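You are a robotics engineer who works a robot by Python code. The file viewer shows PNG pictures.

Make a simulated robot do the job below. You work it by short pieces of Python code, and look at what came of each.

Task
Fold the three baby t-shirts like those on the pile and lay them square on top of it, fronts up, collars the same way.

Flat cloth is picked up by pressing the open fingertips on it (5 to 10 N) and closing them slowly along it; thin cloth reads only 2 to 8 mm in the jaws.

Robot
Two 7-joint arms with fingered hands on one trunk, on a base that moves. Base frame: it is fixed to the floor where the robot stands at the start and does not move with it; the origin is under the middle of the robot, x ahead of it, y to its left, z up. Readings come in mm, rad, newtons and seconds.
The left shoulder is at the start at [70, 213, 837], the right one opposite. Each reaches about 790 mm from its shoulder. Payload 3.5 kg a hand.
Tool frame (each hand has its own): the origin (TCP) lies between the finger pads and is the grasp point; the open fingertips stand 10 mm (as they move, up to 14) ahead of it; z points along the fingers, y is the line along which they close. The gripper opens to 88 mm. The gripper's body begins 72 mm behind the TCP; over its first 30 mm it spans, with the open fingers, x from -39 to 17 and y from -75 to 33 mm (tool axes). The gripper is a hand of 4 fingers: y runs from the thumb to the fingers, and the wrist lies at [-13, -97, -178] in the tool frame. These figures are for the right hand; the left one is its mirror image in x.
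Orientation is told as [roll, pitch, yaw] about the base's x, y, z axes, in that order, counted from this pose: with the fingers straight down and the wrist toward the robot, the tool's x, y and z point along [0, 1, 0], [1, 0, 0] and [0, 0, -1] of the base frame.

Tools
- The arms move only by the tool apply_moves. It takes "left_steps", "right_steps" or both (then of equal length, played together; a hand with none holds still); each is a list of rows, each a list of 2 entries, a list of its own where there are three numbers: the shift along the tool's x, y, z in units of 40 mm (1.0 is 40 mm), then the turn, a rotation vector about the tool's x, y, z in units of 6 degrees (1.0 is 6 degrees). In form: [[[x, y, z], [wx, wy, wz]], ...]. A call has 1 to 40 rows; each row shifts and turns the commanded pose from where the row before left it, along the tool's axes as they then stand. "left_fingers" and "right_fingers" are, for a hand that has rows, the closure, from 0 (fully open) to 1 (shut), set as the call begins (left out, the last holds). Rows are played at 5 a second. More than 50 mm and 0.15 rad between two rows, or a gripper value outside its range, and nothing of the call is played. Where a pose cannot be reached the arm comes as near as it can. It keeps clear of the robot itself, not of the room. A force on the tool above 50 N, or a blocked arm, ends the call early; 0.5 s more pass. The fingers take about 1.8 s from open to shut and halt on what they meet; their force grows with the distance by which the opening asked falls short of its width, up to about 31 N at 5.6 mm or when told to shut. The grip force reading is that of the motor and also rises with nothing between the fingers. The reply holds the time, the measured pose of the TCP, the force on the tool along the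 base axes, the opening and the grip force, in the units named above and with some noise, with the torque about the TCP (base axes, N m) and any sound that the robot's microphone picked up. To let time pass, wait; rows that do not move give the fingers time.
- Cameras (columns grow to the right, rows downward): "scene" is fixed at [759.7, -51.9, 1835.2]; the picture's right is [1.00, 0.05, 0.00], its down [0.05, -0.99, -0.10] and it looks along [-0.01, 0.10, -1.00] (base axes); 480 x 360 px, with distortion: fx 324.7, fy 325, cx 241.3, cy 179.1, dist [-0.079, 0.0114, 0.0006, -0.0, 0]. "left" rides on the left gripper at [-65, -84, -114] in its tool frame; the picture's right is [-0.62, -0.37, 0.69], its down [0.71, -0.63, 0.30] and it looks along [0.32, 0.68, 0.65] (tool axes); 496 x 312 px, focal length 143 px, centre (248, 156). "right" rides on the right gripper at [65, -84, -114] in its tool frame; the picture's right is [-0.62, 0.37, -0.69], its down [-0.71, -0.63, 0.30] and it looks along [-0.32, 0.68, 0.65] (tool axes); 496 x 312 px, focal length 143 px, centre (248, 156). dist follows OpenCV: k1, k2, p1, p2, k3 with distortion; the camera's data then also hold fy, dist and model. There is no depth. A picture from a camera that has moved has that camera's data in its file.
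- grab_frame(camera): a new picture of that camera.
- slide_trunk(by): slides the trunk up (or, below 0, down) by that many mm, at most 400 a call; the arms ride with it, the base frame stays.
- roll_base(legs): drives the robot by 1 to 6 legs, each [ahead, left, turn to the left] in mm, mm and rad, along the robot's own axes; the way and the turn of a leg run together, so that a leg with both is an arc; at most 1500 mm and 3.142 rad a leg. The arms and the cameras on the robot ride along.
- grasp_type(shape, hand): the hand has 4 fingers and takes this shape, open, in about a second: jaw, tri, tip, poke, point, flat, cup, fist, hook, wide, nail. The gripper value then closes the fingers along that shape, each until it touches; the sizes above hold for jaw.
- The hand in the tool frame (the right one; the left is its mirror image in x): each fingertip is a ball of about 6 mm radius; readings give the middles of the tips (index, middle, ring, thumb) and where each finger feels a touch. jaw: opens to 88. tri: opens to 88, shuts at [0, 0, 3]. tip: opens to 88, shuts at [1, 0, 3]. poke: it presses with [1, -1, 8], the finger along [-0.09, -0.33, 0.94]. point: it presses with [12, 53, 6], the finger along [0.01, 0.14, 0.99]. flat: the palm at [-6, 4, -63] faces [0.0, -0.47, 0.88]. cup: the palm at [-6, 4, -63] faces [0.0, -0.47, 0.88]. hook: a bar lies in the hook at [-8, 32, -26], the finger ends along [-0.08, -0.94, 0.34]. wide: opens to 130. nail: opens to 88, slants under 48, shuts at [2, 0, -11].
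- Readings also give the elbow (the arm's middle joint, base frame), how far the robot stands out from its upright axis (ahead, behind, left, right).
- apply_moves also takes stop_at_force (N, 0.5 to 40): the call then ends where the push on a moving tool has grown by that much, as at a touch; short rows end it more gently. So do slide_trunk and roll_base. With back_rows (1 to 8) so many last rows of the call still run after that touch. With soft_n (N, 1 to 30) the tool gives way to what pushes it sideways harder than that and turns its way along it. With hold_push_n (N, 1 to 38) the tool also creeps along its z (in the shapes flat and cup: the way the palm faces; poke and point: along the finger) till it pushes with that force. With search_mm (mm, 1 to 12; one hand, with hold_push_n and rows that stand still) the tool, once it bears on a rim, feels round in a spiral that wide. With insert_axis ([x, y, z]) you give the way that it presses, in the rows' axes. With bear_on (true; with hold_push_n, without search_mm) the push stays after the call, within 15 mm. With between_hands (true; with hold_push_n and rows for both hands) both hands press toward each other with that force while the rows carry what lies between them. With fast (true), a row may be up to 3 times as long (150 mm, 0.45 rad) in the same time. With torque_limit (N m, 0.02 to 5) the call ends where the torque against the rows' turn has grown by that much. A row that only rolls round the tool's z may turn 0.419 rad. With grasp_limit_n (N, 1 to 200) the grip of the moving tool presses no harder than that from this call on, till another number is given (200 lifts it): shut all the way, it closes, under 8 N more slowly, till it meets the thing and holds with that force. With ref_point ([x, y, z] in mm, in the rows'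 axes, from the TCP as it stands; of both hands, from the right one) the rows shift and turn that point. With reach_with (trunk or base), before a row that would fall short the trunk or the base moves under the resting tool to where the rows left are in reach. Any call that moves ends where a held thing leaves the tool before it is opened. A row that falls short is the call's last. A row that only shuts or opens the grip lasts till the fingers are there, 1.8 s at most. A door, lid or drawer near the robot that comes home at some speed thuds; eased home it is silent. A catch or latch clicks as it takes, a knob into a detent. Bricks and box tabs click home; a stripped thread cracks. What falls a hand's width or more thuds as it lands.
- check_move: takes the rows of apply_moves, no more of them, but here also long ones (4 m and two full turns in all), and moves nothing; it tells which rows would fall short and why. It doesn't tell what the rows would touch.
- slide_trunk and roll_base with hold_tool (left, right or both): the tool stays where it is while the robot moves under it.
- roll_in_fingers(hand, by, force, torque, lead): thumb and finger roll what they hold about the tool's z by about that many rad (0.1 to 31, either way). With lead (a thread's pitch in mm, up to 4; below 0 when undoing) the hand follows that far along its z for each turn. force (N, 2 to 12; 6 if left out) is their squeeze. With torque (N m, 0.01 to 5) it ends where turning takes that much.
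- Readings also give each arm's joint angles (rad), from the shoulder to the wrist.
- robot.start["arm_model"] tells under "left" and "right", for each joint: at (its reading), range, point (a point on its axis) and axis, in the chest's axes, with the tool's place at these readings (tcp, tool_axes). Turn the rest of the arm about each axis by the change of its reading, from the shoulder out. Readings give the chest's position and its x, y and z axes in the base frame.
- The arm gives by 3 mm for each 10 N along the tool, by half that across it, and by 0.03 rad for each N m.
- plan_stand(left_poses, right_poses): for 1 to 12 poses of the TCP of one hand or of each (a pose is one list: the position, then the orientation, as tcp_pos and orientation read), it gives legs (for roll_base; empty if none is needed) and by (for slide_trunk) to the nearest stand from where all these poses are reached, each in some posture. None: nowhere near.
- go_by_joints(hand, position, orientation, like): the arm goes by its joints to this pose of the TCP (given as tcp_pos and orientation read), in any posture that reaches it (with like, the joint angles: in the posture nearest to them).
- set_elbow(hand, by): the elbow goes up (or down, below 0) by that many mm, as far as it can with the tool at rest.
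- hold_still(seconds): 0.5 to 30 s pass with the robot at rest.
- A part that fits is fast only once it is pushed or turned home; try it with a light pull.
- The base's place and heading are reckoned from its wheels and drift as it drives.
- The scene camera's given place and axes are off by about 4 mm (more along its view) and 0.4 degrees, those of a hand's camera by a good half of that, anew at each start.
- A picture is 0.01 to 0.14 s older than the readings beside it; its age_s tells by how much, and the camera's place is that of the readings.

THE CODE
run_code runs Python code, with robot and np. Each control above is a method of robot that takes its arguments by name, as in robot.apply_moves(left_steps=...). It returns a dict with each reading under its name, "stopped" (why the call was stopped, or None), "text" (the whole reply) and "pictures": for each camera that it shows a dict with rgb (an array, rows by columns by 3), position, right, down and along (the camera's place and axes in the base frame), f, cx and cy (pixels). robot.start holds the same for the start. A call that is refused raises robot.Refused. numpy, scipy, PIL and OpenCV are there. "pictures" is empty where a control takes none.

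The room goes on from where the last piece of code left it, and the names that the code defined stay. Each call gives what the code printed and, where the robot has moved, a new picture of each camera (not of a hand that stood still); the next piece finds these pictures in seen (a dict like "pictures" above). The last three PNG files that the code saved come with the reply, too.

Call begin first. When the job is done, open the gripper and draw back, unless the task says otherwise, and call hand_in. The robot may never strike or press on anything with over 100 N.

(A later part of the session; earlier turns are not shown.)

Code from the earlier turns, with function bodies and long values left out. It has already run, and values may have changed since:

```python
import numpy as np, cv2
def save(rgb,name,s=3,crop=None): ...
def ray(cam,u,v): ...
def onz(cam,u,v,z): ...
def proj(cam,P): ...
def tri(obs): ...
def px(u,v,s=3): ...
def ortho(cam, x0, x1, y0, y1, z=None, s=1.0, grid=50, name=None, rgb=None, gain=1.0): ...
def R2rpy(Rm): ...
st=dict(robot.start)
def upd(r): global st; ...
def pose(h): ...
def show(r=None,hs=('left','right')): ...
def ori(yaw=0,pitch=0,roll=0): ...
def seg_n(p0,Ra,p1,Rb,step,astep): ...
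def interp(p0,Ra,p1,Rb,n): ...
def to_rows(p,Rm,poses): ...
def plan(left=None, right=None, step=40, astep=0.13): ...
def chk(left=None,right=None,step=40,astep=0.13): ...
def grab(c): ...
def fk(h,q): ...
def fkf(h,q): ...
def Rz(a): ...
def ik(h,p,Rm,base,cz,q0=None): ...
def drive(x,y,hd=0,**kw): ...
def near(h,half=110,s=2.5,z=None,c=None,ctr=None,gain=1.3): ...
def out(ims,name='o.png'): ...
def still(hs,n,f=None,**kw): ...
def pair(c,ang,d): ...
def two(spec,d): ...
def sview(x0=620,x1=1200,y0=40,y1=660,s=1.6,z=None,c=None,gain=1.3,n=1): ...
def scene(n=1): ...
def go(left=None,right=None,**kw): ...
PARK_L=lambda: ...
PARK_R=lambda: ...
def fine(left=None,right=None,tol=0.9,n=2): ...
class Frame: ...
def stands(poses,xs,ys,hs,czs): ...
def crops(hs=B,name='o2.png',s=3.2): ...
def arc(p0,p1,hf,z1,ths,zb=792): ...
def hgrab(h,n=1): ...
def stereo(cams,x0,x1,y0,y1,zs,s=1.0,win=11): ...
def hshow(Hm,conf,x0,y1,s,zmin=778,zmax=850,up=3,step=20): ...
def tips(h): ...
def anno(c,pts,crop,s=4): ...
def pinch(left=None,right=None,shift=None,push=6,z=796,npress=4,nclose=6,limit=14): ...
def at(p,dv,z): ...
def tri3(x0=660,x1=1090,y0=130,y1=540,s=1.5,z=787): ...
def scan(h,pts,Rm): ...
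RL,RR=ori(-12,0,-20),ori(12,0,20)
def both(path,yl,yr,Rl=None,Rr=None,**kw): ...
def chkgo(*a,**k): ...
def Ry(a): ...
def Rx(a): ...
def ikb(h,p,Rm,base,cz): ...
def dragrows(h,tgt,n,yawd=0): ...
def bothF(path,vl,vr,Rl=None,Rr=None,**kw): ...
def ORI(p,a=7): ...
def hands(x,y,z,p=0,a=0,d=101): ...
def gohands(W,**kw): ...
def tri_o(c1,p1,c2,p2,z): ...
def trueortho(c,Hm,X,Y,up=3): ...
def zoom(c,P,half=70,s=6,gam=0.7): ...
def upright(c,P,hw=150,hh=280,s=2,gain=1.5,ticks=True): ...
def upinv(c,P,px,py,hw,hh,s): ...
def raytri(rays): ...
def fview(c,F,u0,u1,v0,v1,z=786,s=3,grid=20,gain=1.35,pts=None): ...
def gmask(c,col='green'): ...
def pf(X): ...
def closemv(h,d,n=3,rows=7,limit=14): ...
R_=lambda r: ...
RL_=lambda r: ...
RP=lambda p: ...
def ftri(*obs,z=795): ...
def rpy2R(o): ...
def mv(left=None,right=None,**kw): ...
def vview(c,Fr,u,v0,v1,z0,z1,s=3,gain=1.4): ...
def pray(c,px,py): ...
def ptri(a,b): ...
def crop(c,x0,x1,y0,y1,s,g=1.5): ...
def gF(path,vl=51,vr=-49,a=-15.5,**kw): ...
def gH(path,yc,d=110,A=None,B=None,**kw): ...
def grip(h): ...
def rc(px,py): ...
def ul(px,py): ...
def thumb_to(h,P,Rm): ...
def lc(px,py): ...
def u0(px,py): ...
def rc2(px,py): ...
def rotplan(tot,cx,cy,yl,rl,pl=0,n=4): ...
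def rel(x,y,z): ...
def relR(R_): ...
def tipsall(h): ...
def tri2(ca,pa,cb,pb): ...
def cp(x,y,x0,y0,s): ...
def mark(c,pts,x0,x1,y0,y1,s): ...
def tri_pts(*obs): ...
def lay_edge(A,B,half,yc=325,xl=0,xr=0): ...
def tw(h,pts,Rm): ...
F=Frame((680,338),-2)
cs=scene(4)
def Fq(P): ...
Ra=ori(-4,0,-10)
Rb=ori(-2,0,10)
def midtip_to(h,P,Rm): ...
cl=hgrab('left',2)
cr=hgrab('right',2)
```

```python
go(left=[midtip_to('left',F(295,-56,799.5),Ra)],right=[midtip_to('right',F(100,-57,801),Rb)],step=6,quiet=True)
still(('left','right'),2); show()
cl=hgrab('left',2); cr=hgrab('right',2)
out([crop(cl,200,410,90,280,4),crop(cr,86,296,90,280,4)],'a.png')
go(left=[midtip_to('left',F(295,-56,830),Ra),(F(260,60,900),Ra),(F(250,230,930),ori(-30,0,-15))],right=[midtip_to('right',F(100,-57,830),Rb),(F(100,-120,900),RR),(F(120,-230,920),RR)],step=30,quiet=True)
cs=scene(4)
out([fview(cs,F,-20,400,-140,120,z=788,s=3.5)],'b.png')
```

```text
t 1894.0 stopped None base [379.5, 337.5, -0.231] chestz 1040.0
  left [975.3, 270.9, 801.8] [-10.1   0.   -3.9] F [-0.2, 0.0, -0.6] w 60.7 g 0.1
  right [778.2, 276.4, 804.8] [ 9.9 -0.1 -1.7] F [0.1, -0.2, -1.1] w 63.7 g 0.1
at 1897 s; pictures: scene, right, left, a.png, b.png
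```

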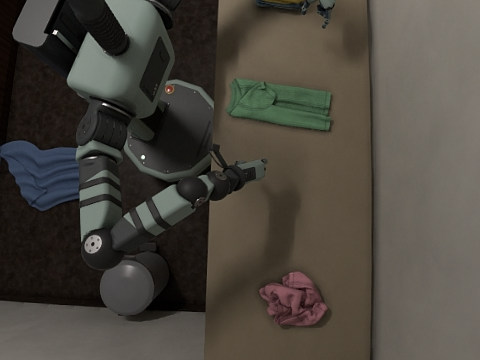

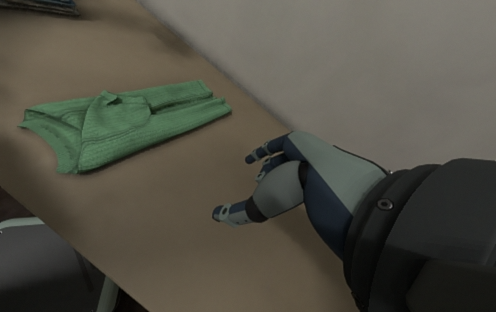

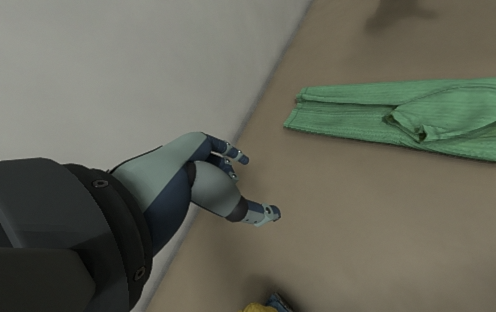

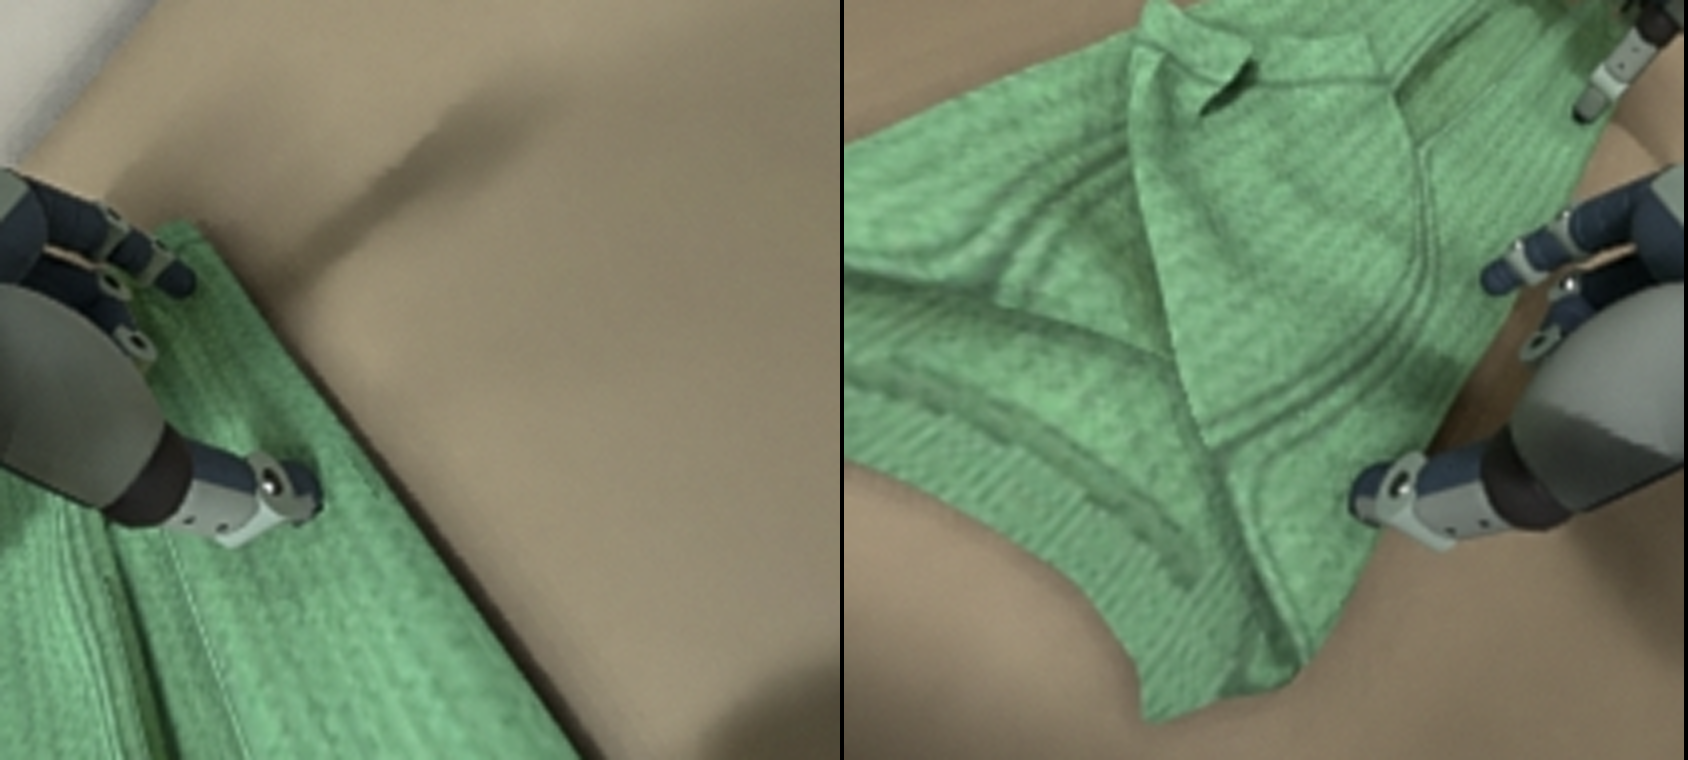

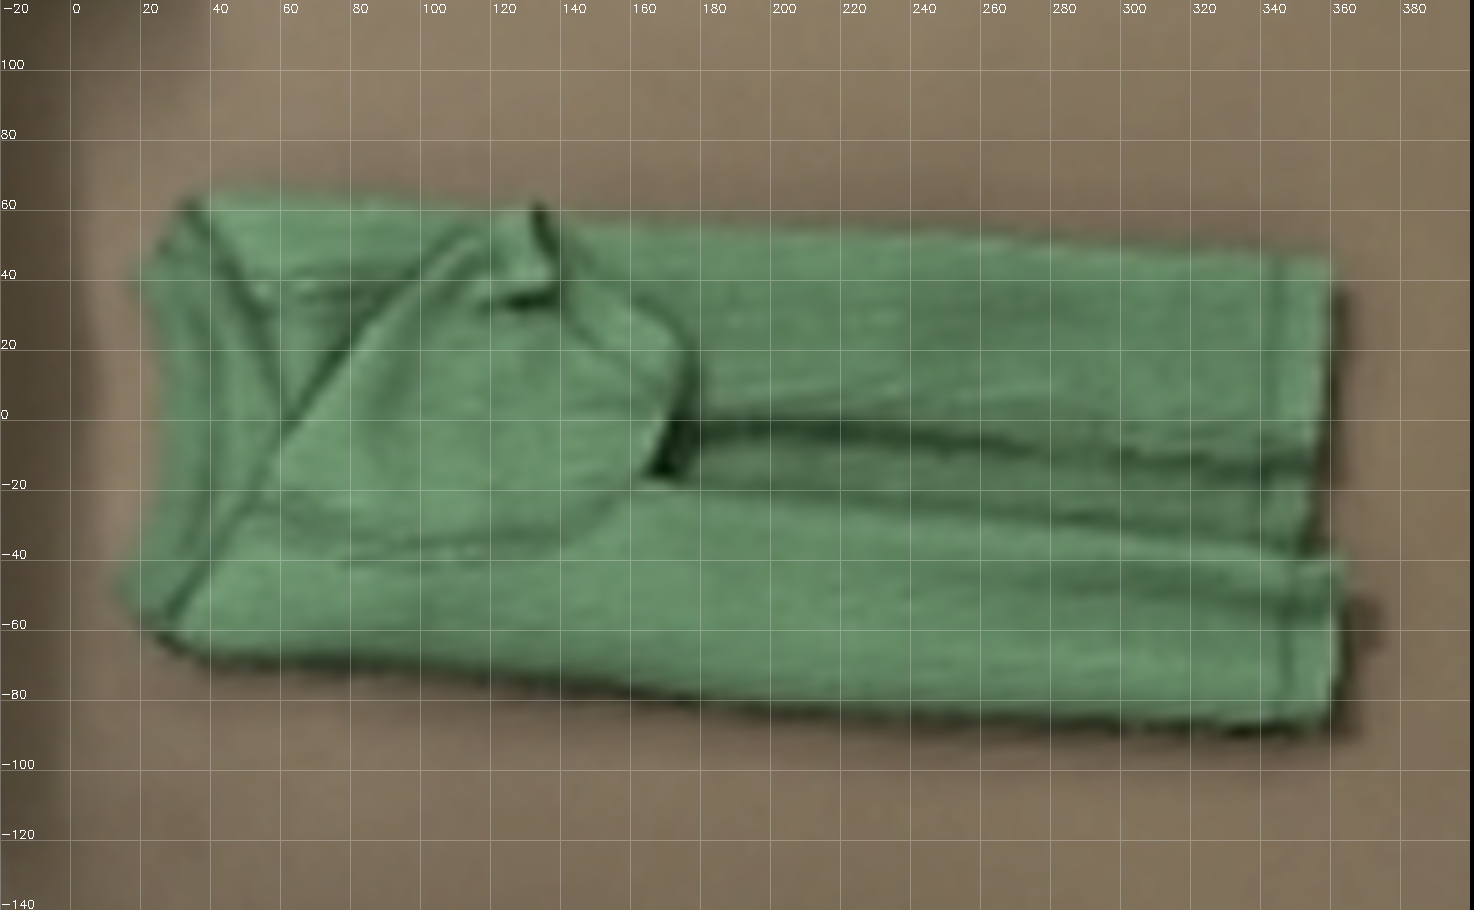

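```python
go(left=[(F(260,60,900),Ra),(F(265,-35,850),Ra)],right=[(F(100,-120,900),RR),(F(100,-38,850),Rb)],step=35,quiet=True)
go(left=[midtip_to('left',F(262,-36,812),Ra),midtip_to('left',F(262,-36,798.5),Ra)],right=[midtip_to('right',F(100,-35,815),Rb),midtip_to('right',F(100,-35,799),Rb)],step=15,quiet=True)
still(('left','right'),2); show()
go(left=[midtip_to('left',F(262,-56,798),Ra)],right=[midtip_to('right',F(100,-59,797),Rb)],step=6,quiet=True)
still(('left','right'),2); show()
print([Fq(t) for t in tips('left')],[Fq(t) for t in tips('right')])
go(left=[midtip_to('left',F(262,-56,830),Ra),(F(260,60,900),Ra),(F(250,230,930),ori(-30,0,-15))],right=[midtip_to('right',F(100,-59,830),Rb),(F(100,-120,900),RR),(F(120,-230,920),RR)],step=30,quiet=True)
cs=scene(4)
out([fview(cs,F,-20,400,-140,120,z=788,s=3.5)],'b.png')
```

```text
t 1902.0 stopped None base [379.5, 337.5, -0.231] chestz 1042.0
  left [943.1, 293.4, 800.8] [-9.9 -0.1 -4.2] F [0.3, 0.8, 1.1] w 60.7 g 0.0
  right [778.0, 298.4, 803.5] [ 9.9 -0.1 -2.1] F [-0.1, 0.5, 0.2] w 63.7 g 0.1
t 1904.2 stopped None base [379.5, 337.5, -0.231] chestz 1041.2
  left [939.2, 272.4, 801.1] [-9.9 -0.1 -4.2] F [-0.3, 0.4, 1.2] w 60.7 g 0.0
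  right [778.1, 276.3, 799.2] [10.3  0.1 -2.2] F [0.7, -0.1, 0.3] w 29.8 g 0.7
[array([298.4, -58.3, 798. ]), array([224.1, -55.1, 799. ])] [array([120.4, -56.7, 796.3]), array([ 81.2, -57.2, 796.6])]
Traceback (most recent call last):
  File "code370", line 7, in <module>
    go(left=[midtip_to('left',F(262,-56,830),Ra),(F(260,60,900),Ra),(F(250,230,930),ori(-30,0,-15))],right=[midtip_to('right',F(100,-59,830),Rb),(F(100,-120,900),RR),(F(120,-230,920),RR)],step=30,quiet=True)
    ~~^^^^^^^^^^^^^^^^^^^^^^^^^^^^^^^^^^^^^^^^^^^^^^^^^^^^^^^^^^^^^^^^^^^^^^^^^^^^^^^^^^^^^^^^^^^^^^^^^^^^^^^^^^^^^^^^^^^^^^^^^^^^^^^^^^^^^^^^^^^^^^^^^^^^^^^^^^^^^^^^^^^^^^^^^^^^^^^^^^^^^^^^^^^^^^^^^^^^^^^^^
  File "code23", line 3, in go
    def go(left=None,right=None,**kw): return _go(left,right,**kw)
                                              ~~~^^^^^^^^^^^^^^^^^
  File "code18", line 15, in go
    if r['stopped'] and 'stop_at_force' not in kw: raise RuntimeError(r['stopped'])
                                                   ^^^^^^^^^^^^^^^^^^^^^^^^^^^^^^^^
RuntimeError: stopped in row 3 (right hand): the held thing left the tool; the commanded pose is now the measured one
at 1905 s; pictures: scene, right, left
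```

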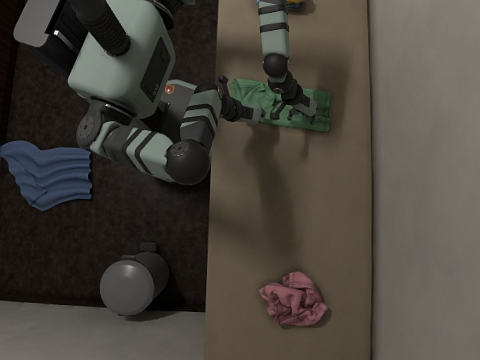

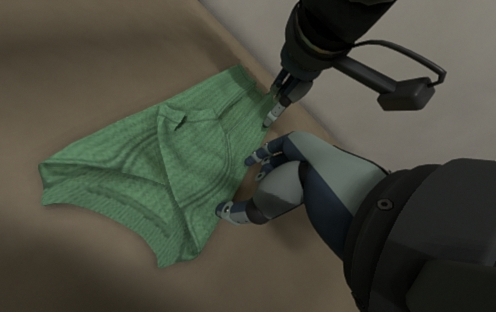

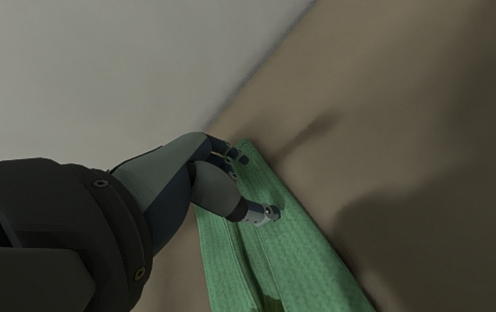

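```python
show()
still(('left','right'),3,f=0.3)
go(left=[(F(262,-56,850),Ra),(F(260,60,900),Ra),(F(250,230,930),ori(-30,0,-15))],right=[(F(100,-59,850),Rb),(F(100,-120,900),RR),(F(120,-230,920),RR)],step=30,quiet=True)
cs=scene(4)
out([fview(cs,F,-20,400,-140,120,z=788,s=3.5)],'b.png')
```

```text
t 1905.2 stopped stopped in row 3 (right hand): the held thing left the tool; the commanded pose is now the measured one base [379.5, 337.5, -0.231] chestz 1041.1
  left [940.7, 273.6, 819.3] [-10.5  -0.1  -3.7] F [-0.4, 0.0, 0.5] w 60.7 g 0.0
  right [778.2, 275.9, 820.4] [10.1  0.2 -2.3] F [0.3, -0.2, 0.9] w 51.1 g 0.1
at 1909 s; pictures: scene, right, left, b.png
```

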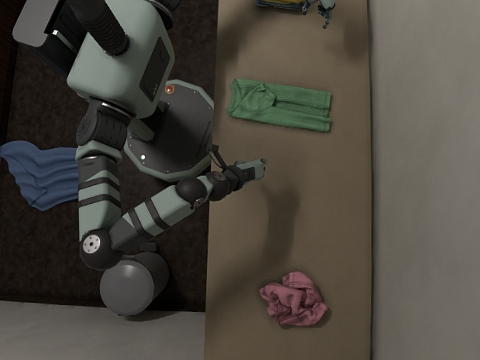

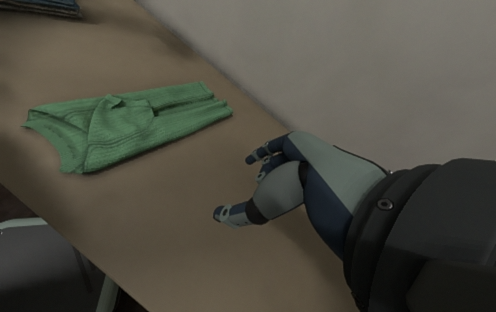

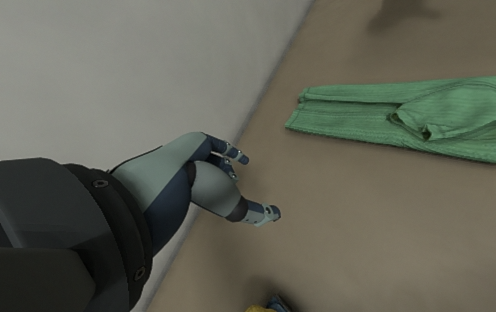

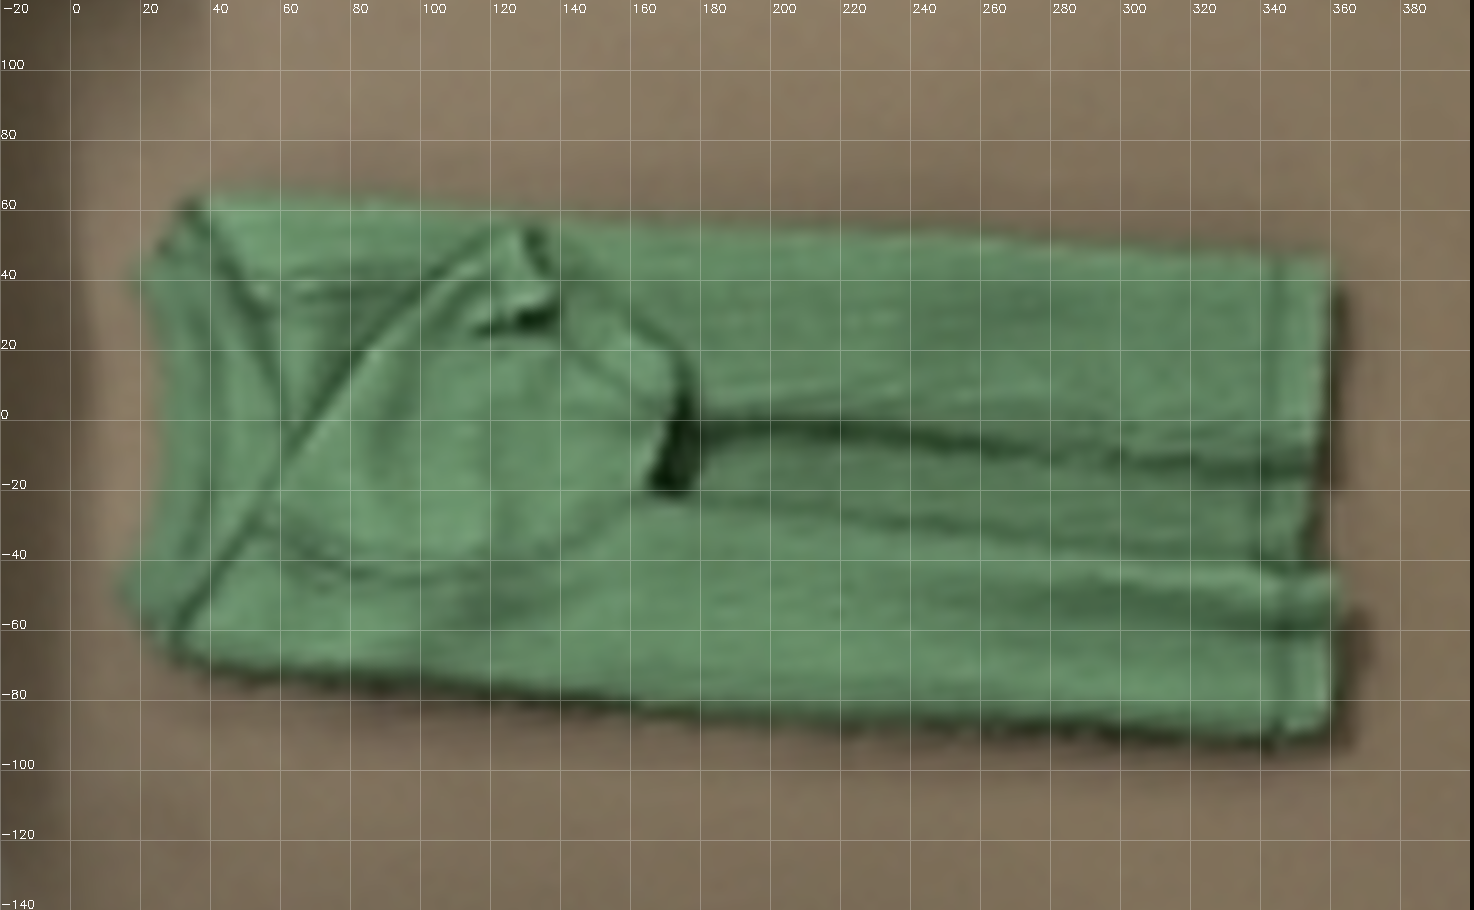

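```python
go(left=[(F(200,200,920),RL)],right=[(F(200,-200,920),RR)],step=35,quiet=True,lf=0.72,rf=0.72)
b=F(-285,0,0); drive(b[0],b[1],-2)
RLf=Rz(-2)@RL; RRf=Rz(-2)@RR
go(left=[(F(300,80,880),RLf),(F(339,50,840),RLf)],right=[(F(300,-80,880),RRf),(F(339,-52,840),RRf)],step=30,quiet=True); show()
cl=hgrab('left',2); cr=hgrab('right',2)
out([fview(cl,F,240,400,-110,110,z=790,s=4,pts=list(tips('left'))+list(tips('right'))),fview(cr,F,240,400,-110,110,z=790,s=4,pts=list(tips('left'))+list(tips('right')))],'a.png')
```

```text
base [400.1, 345.6, -0.028] None
t 1916.4 stopped None base [400.1, 345.6, -0.028] chestz 1040.0
  left [1023.0, 377.1, 840.5] [-19.7  -0.1 -14.1] F [-0.3, -0.4, -0.2] w 25.6 g 0.1
  right [1015.1, 272.6, 840.7] [20.  -0.2 10. ] F [0.2, -0.3, -0.3] w 25.3 g 0.0
at 1916 s; pictures: scene, right, left, a.png
```

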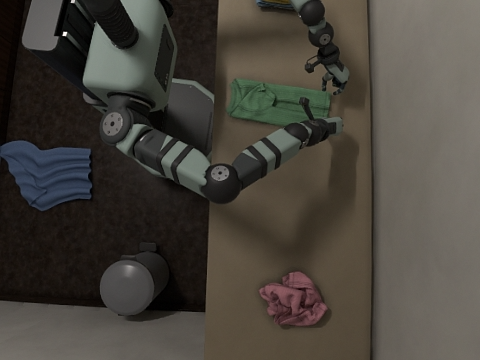

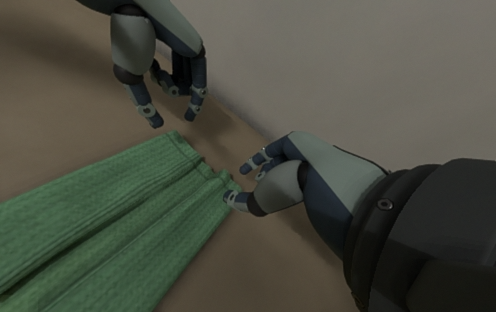

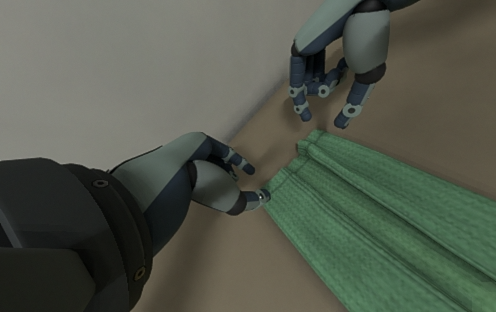

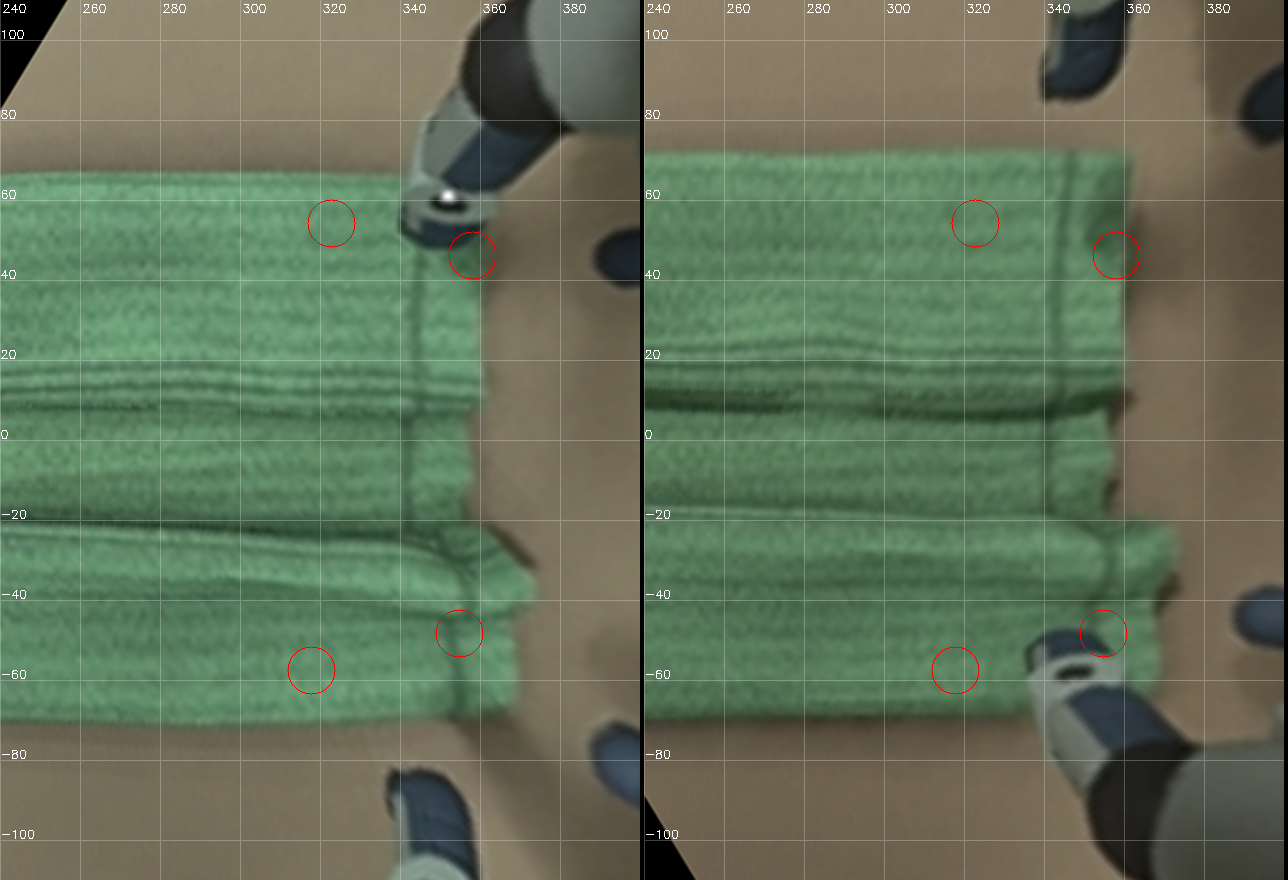

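```python
pinch(left=(F(335,50,0),RLf),right=(F(339,-51,0),RRf),push=7,z=797,limit=12)
def both(path,vl=50,vr=-51,**kw):
    return go(left=[(F(u-2,vl,z),RLf) for u,z in path],right=[(F(u+2,vr,z),RRf) for u,z in path],quiet=True,**kw)
both([(336,805),(330,828),(318,855)],step=10); show()
cl=hgrab('left',2); cr=hgrab('right',2)
out([crop(cl,180,496,60,312,3),crop(cr,0,316,60,312,3)],'a.png')
```

```text
t 1920.0 stopped None base [400.1, 345.6, -0.028] chestz 1039.2
  left [1017.3, 371.8, 793.9] [-19.8  -0.4 -13.6] F [-0.6, 1.5, 6.0] w 22.7 g 0.0
  right [1015.9, 277.1, 791.6] [20.2 -0.5  9.9] F [0.4, -0.3, 4.2] w 25.4 g 0.1
t 1921.7 stopped None base [400.1, 345.6, -0.028] chestz 1039.1
  left [1016.9, 370.5, 793.2] [-19.9  -0.4 -13.6] F [1.1, -1.0, 7.4] w 0.0 g 12.3
  right [1017.9, 278.1, 793.7] [20.4 -0.4  9.9] F [-0.5, -0.9, 7.0] w 0.1 g 11.9
[[[-1.8, 5.5, 3.6], [-0.7, -7.4, 2.8]], [[1.7, 3.1, 3.5], [1.2, -11.6, 4.6]]]
!! off target right 6.2 time_s: 1923.9
left_tcp_pos: [997.3, 378.3, 851.2]
left_orientation: [-0.35, 0.007, -0.248]
left_contact_force: [0.3, 0.2, -1.1]
left_ft_torque: [-0.01, 0.03, -0.03]
left_width: 0.0
left_grip_force: 12.4
left_shape: tip
left_fingertips: [[-1.8, 5.5, 3.6], [6.2, -2.0, -48.2], [20.9, -4.4, -54.7], [-0
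t 1923.9 stopped None base [400.1, 345.6, -0.028] chestz 1037.7
  left [997.3, 378.3, 851.2] [-20.1   0.4 -14.2] F [0.3, 0.2, -1.1] w 0.0 g 12.4
  right [997.1, 275.3, 848.9] [19.7  0.2 10. ] F [-0.8, 0.3, 0.0] w 0.1 g 11.8
at 1924 s; pictures: scene, right, left, a.png
```

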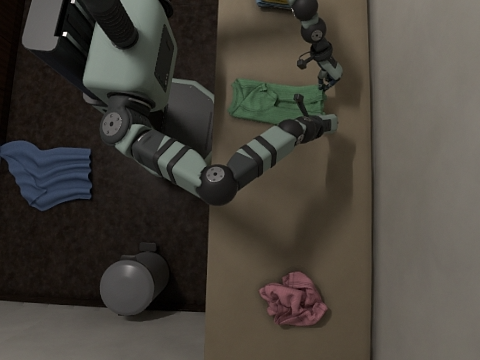

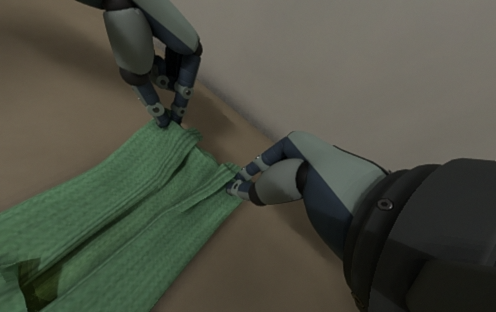

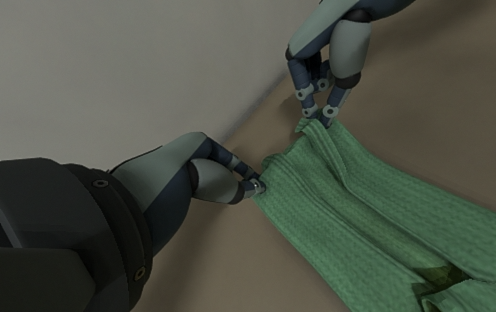

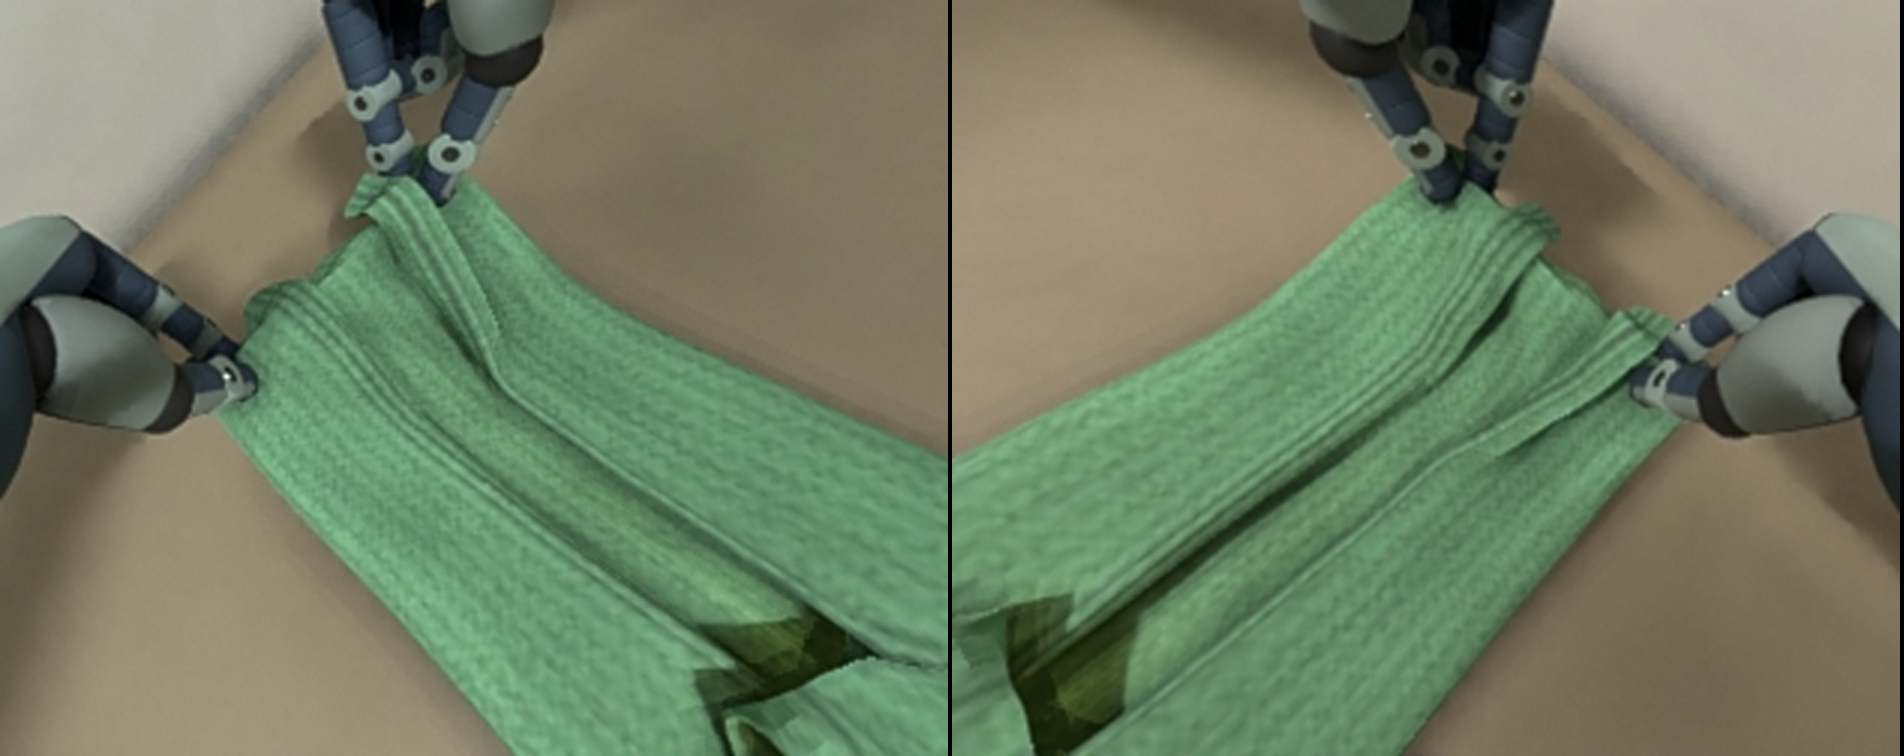

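```python
u0=337
both([(u0-44,880),(u0-80,900),(u0-110,912),(u0-140,914)],step=14)
upd(robot.roll_base(legs=[[-80,0,0]],hold_tool='both')); show()
both([(u0-170,905),(u0-200,885),(u0-224,860),(u0-241,842),(u0-254,826)],step=12); show()
cl=hgrab('left',2); cr=hgrab('right',2); cs=scene(3)
out([crop(cl,180,496,60,312,3),crop(cr,0,316,60,312,3)],'a.png')
out([fview(cl,F,-20,240,-110,110,z=790,s=2.5),fview(cr,F,-20,240,-110,110,z=790,s=2.5),fview(cs,F,-20,240,-110,110,z=795,s=2.5)],'b.png')
```

```text
t 1929.8 stopped None base [317.5, 346.8, -0.021] chestz 1040.0
  left [875.6, 379.1, 912.0] [-19.9   0.  -13.6] F [0.7, 0.3, -0.2] w 0.0 g 12.4
  right [876.6, 281.6, 915.3] [19.7 -0.1 10.1] F [-0.5, 0.2, 0.5] w 0.1 g 12.0
t 1933.3 stopped None base [317.6, 346.8, -0.021] chestz 1039.9
  left [762.9, 387.0, 826.7] [-19.9  -0.1 -14.1] F [-0.2, 0.2, -0.8] w 0.0 g 12.0
  right [762.9, 284.7, 825.8] [20.1 -0.2  9.9] F [-0.5, 0.5, 1.1] w 0.1 g 12.4
at 1933 s; pictures: scene, right, left, a.png, b.png
```

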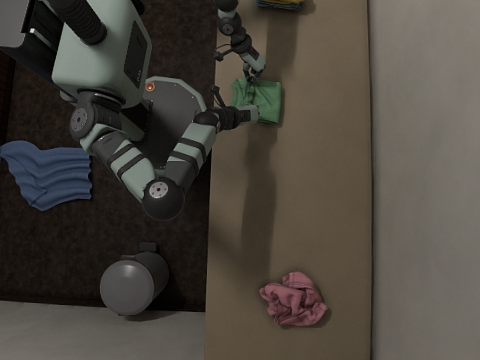

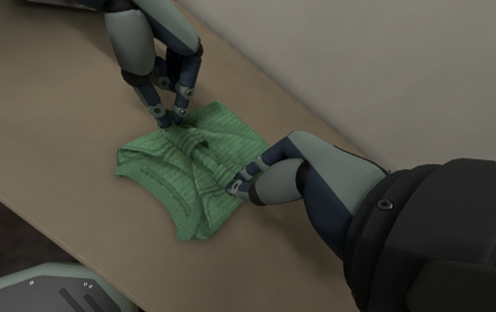

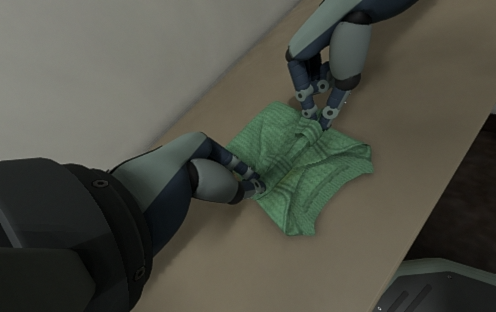

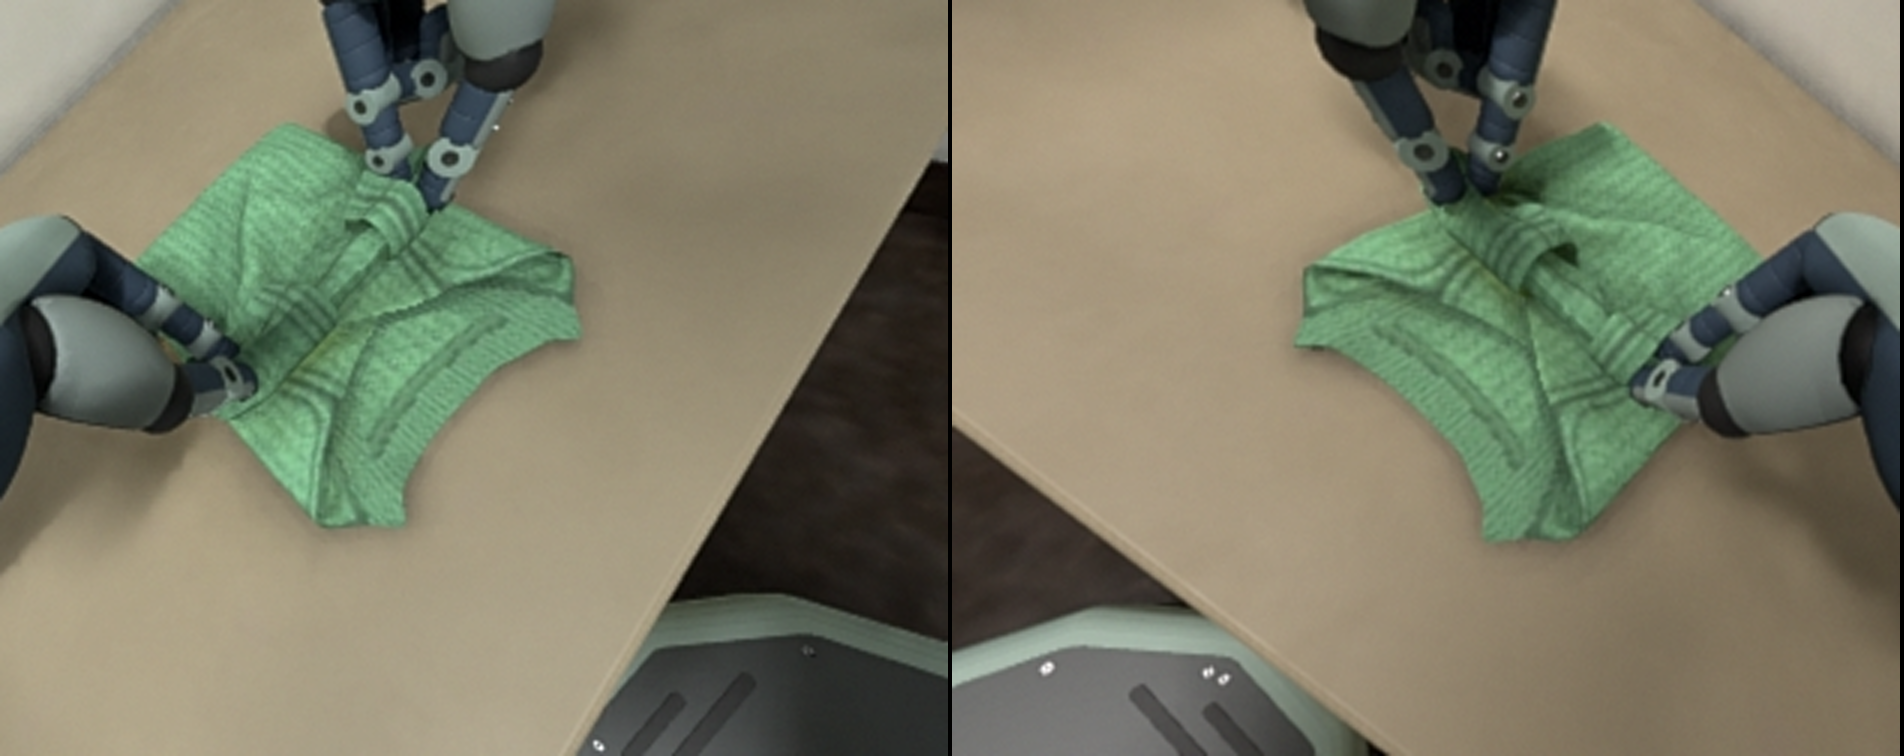

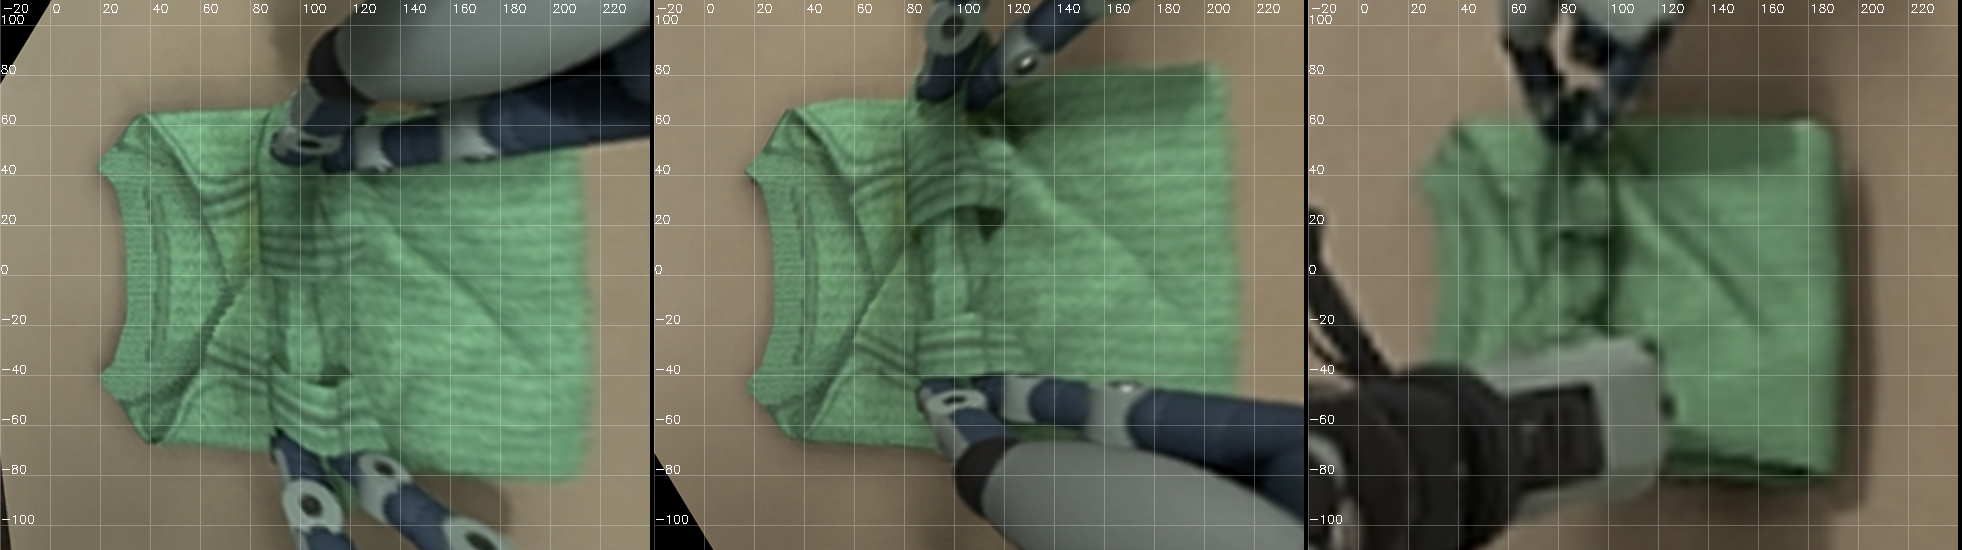

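```python
still(('left','right'),6,f=0.66)
both([(u0-256,850),(u0-256,885)],step=12)
go(left=[(F(70,150,900),RLf)],right=[(F(70,-150,900),RRf)],step=30,quiet=True)
cl=hgrab('left',2); cr=hgrab('right',2); cs=scene(3)
out([crop(cl,230,496,40,272,3.5),crop(cr,0,266,40,272,3.5)],'a.png')
out([fview(cl,F,-20,240,-110,110,z=795,s=2.5),fview(cr,F,-20,240,-110,110,z=795,s=2.5),fview(cs,F,-20,240,-110,110,z=795,s=2.5)],'b.png')
```

```text
at 1938 s; pictures: scene, right, left, a.png, b.png
```

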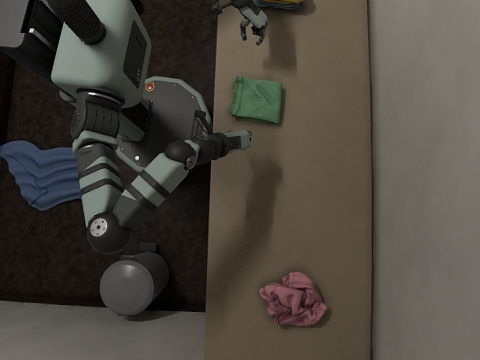

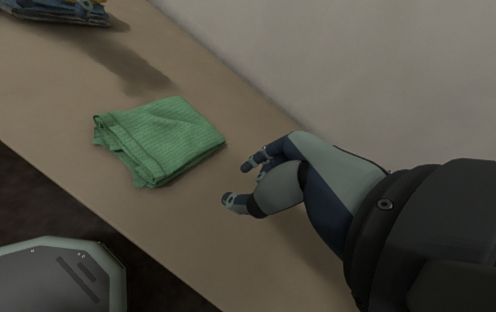

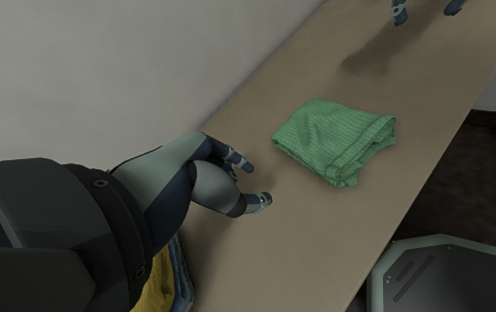

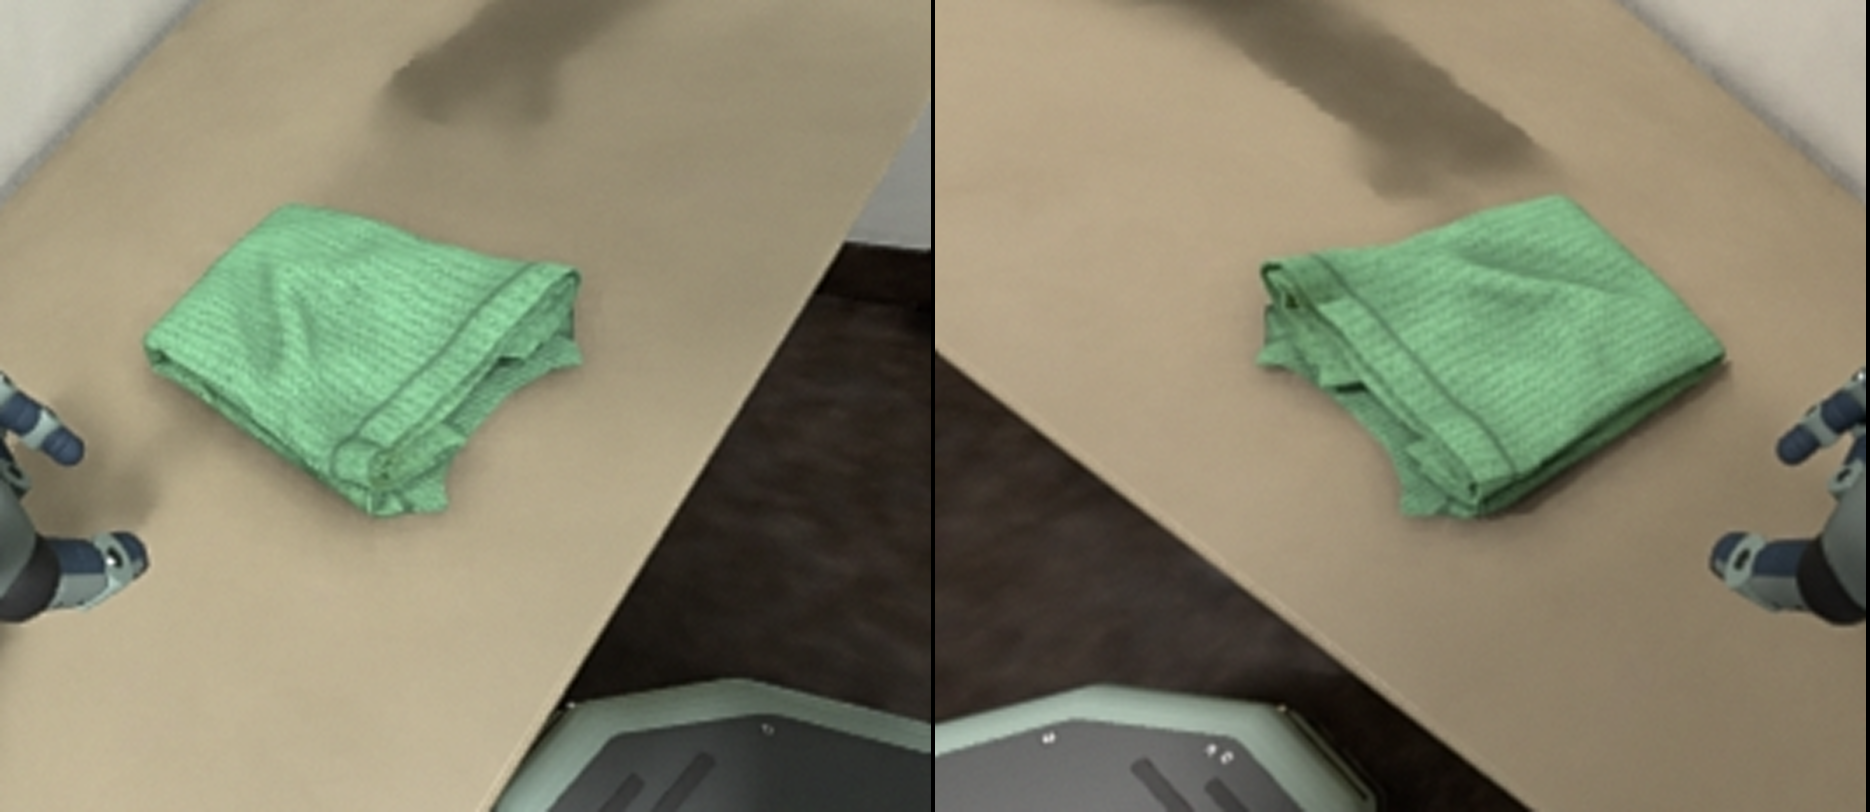

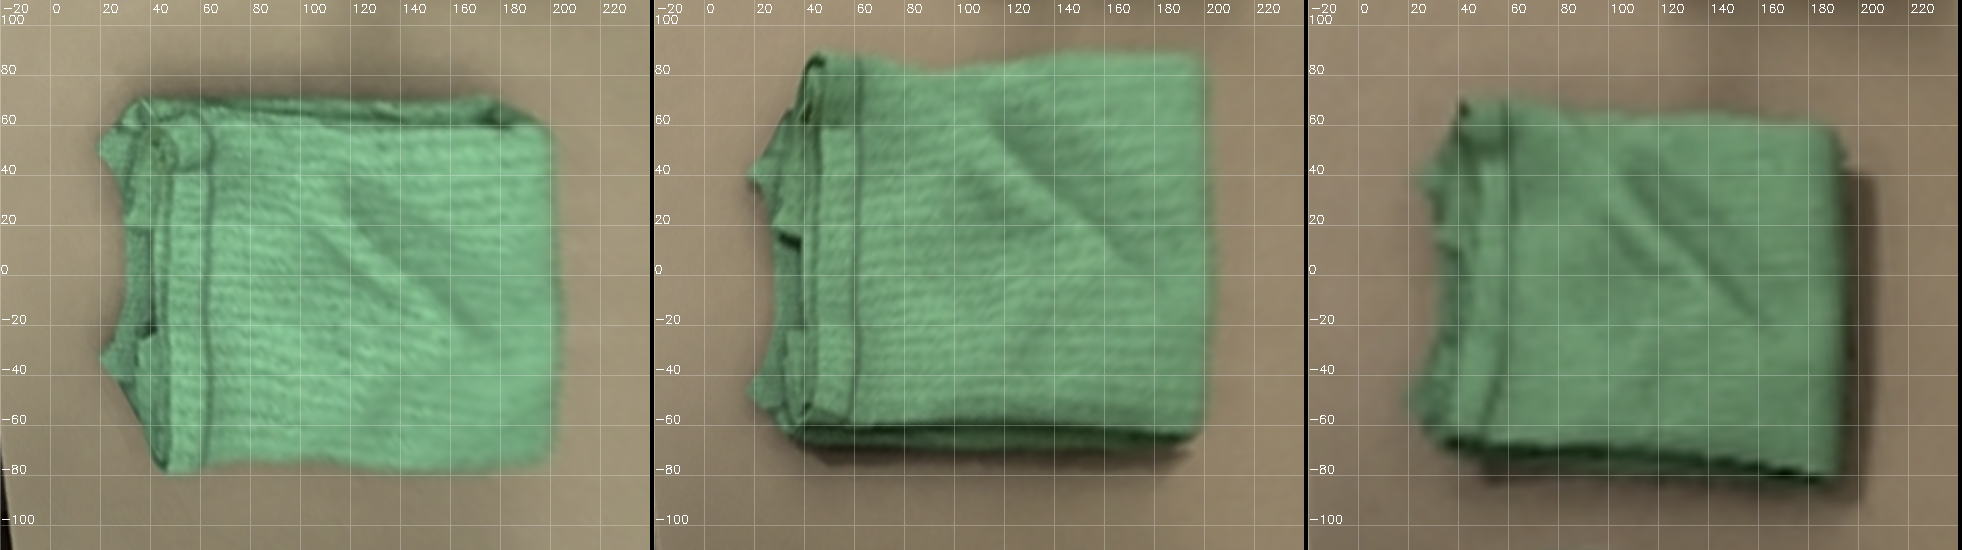

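```python
go(left=[(F(78,48,860),RLf)],right=[(F(78,-48,860),RRf)],step=30,quiet=True,lf=0.55,rf=0.55)
go(left=[(F(78,46,808),RLf)],right=[(F(78,-46,808),RRf)],step=15,quiet=True)
still(('left','right'),6,hold_push_n=2); show()
pl=pose('left')[0]; pr=pose('right')[0]
d=F(-40,0,0)-F(0,0,0)
go(left=[(pl+d,RLf)],right=[(pr+d,RRf)],step=5,quiet=True); show()
go(left=[(pl+d+[0,0,45],RLf),(F(60,130,890),RLf)],right=[(pr+d+[0,0,45],RRf),(F(60,-130,890),RRf)],step=20,quiet=True)
cl=hgrab('left',2); cr=hgrab('right',2); cs=scene(3)
out([crop(cl,230,496,40,272,3.5),crop(cr,0,266,40,272,3.5)],'a.png')
out([fview(cl,F,-80,180,-110,110,z=781,s=2.5),fview(cr,F,-80,180,-110,110,z=781,s=2.5),fview(cs,F,-80,180,-110,110,z=790,s=2.5)],'b.png')
```

```text
t 1943.5 stopped None base [317.6, 346.8, -0.021] chestz 1041.6
  left [761.3, 378.6, 804.6] [-20.    0.2 -14. ] F [0.0, -0.4, 0.7] w 38.4 g 0.1
  right [755.4, 291.7, 803.9] [20.2  0.2  9.6] F [0.0, -0.5, 0.0] w 39.1 g 0.0
t 1945.6 stopped None base [317.6, 346.8, -0.021] chestz 1041.6
  left [720.8, 380.3, 803.7] [-19.9  -0.2 -13.8] F [-0.5, 0.0, -0.3] w 39.8 g 0.0
  right [714.9, 291.4, 804.1] [19.6  0.2 10. ] F [0.1, -0.1, 0.2] w 39.2 g 0.2
at 1948 s; pictures: scene, right, left, a.png, b.png
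```

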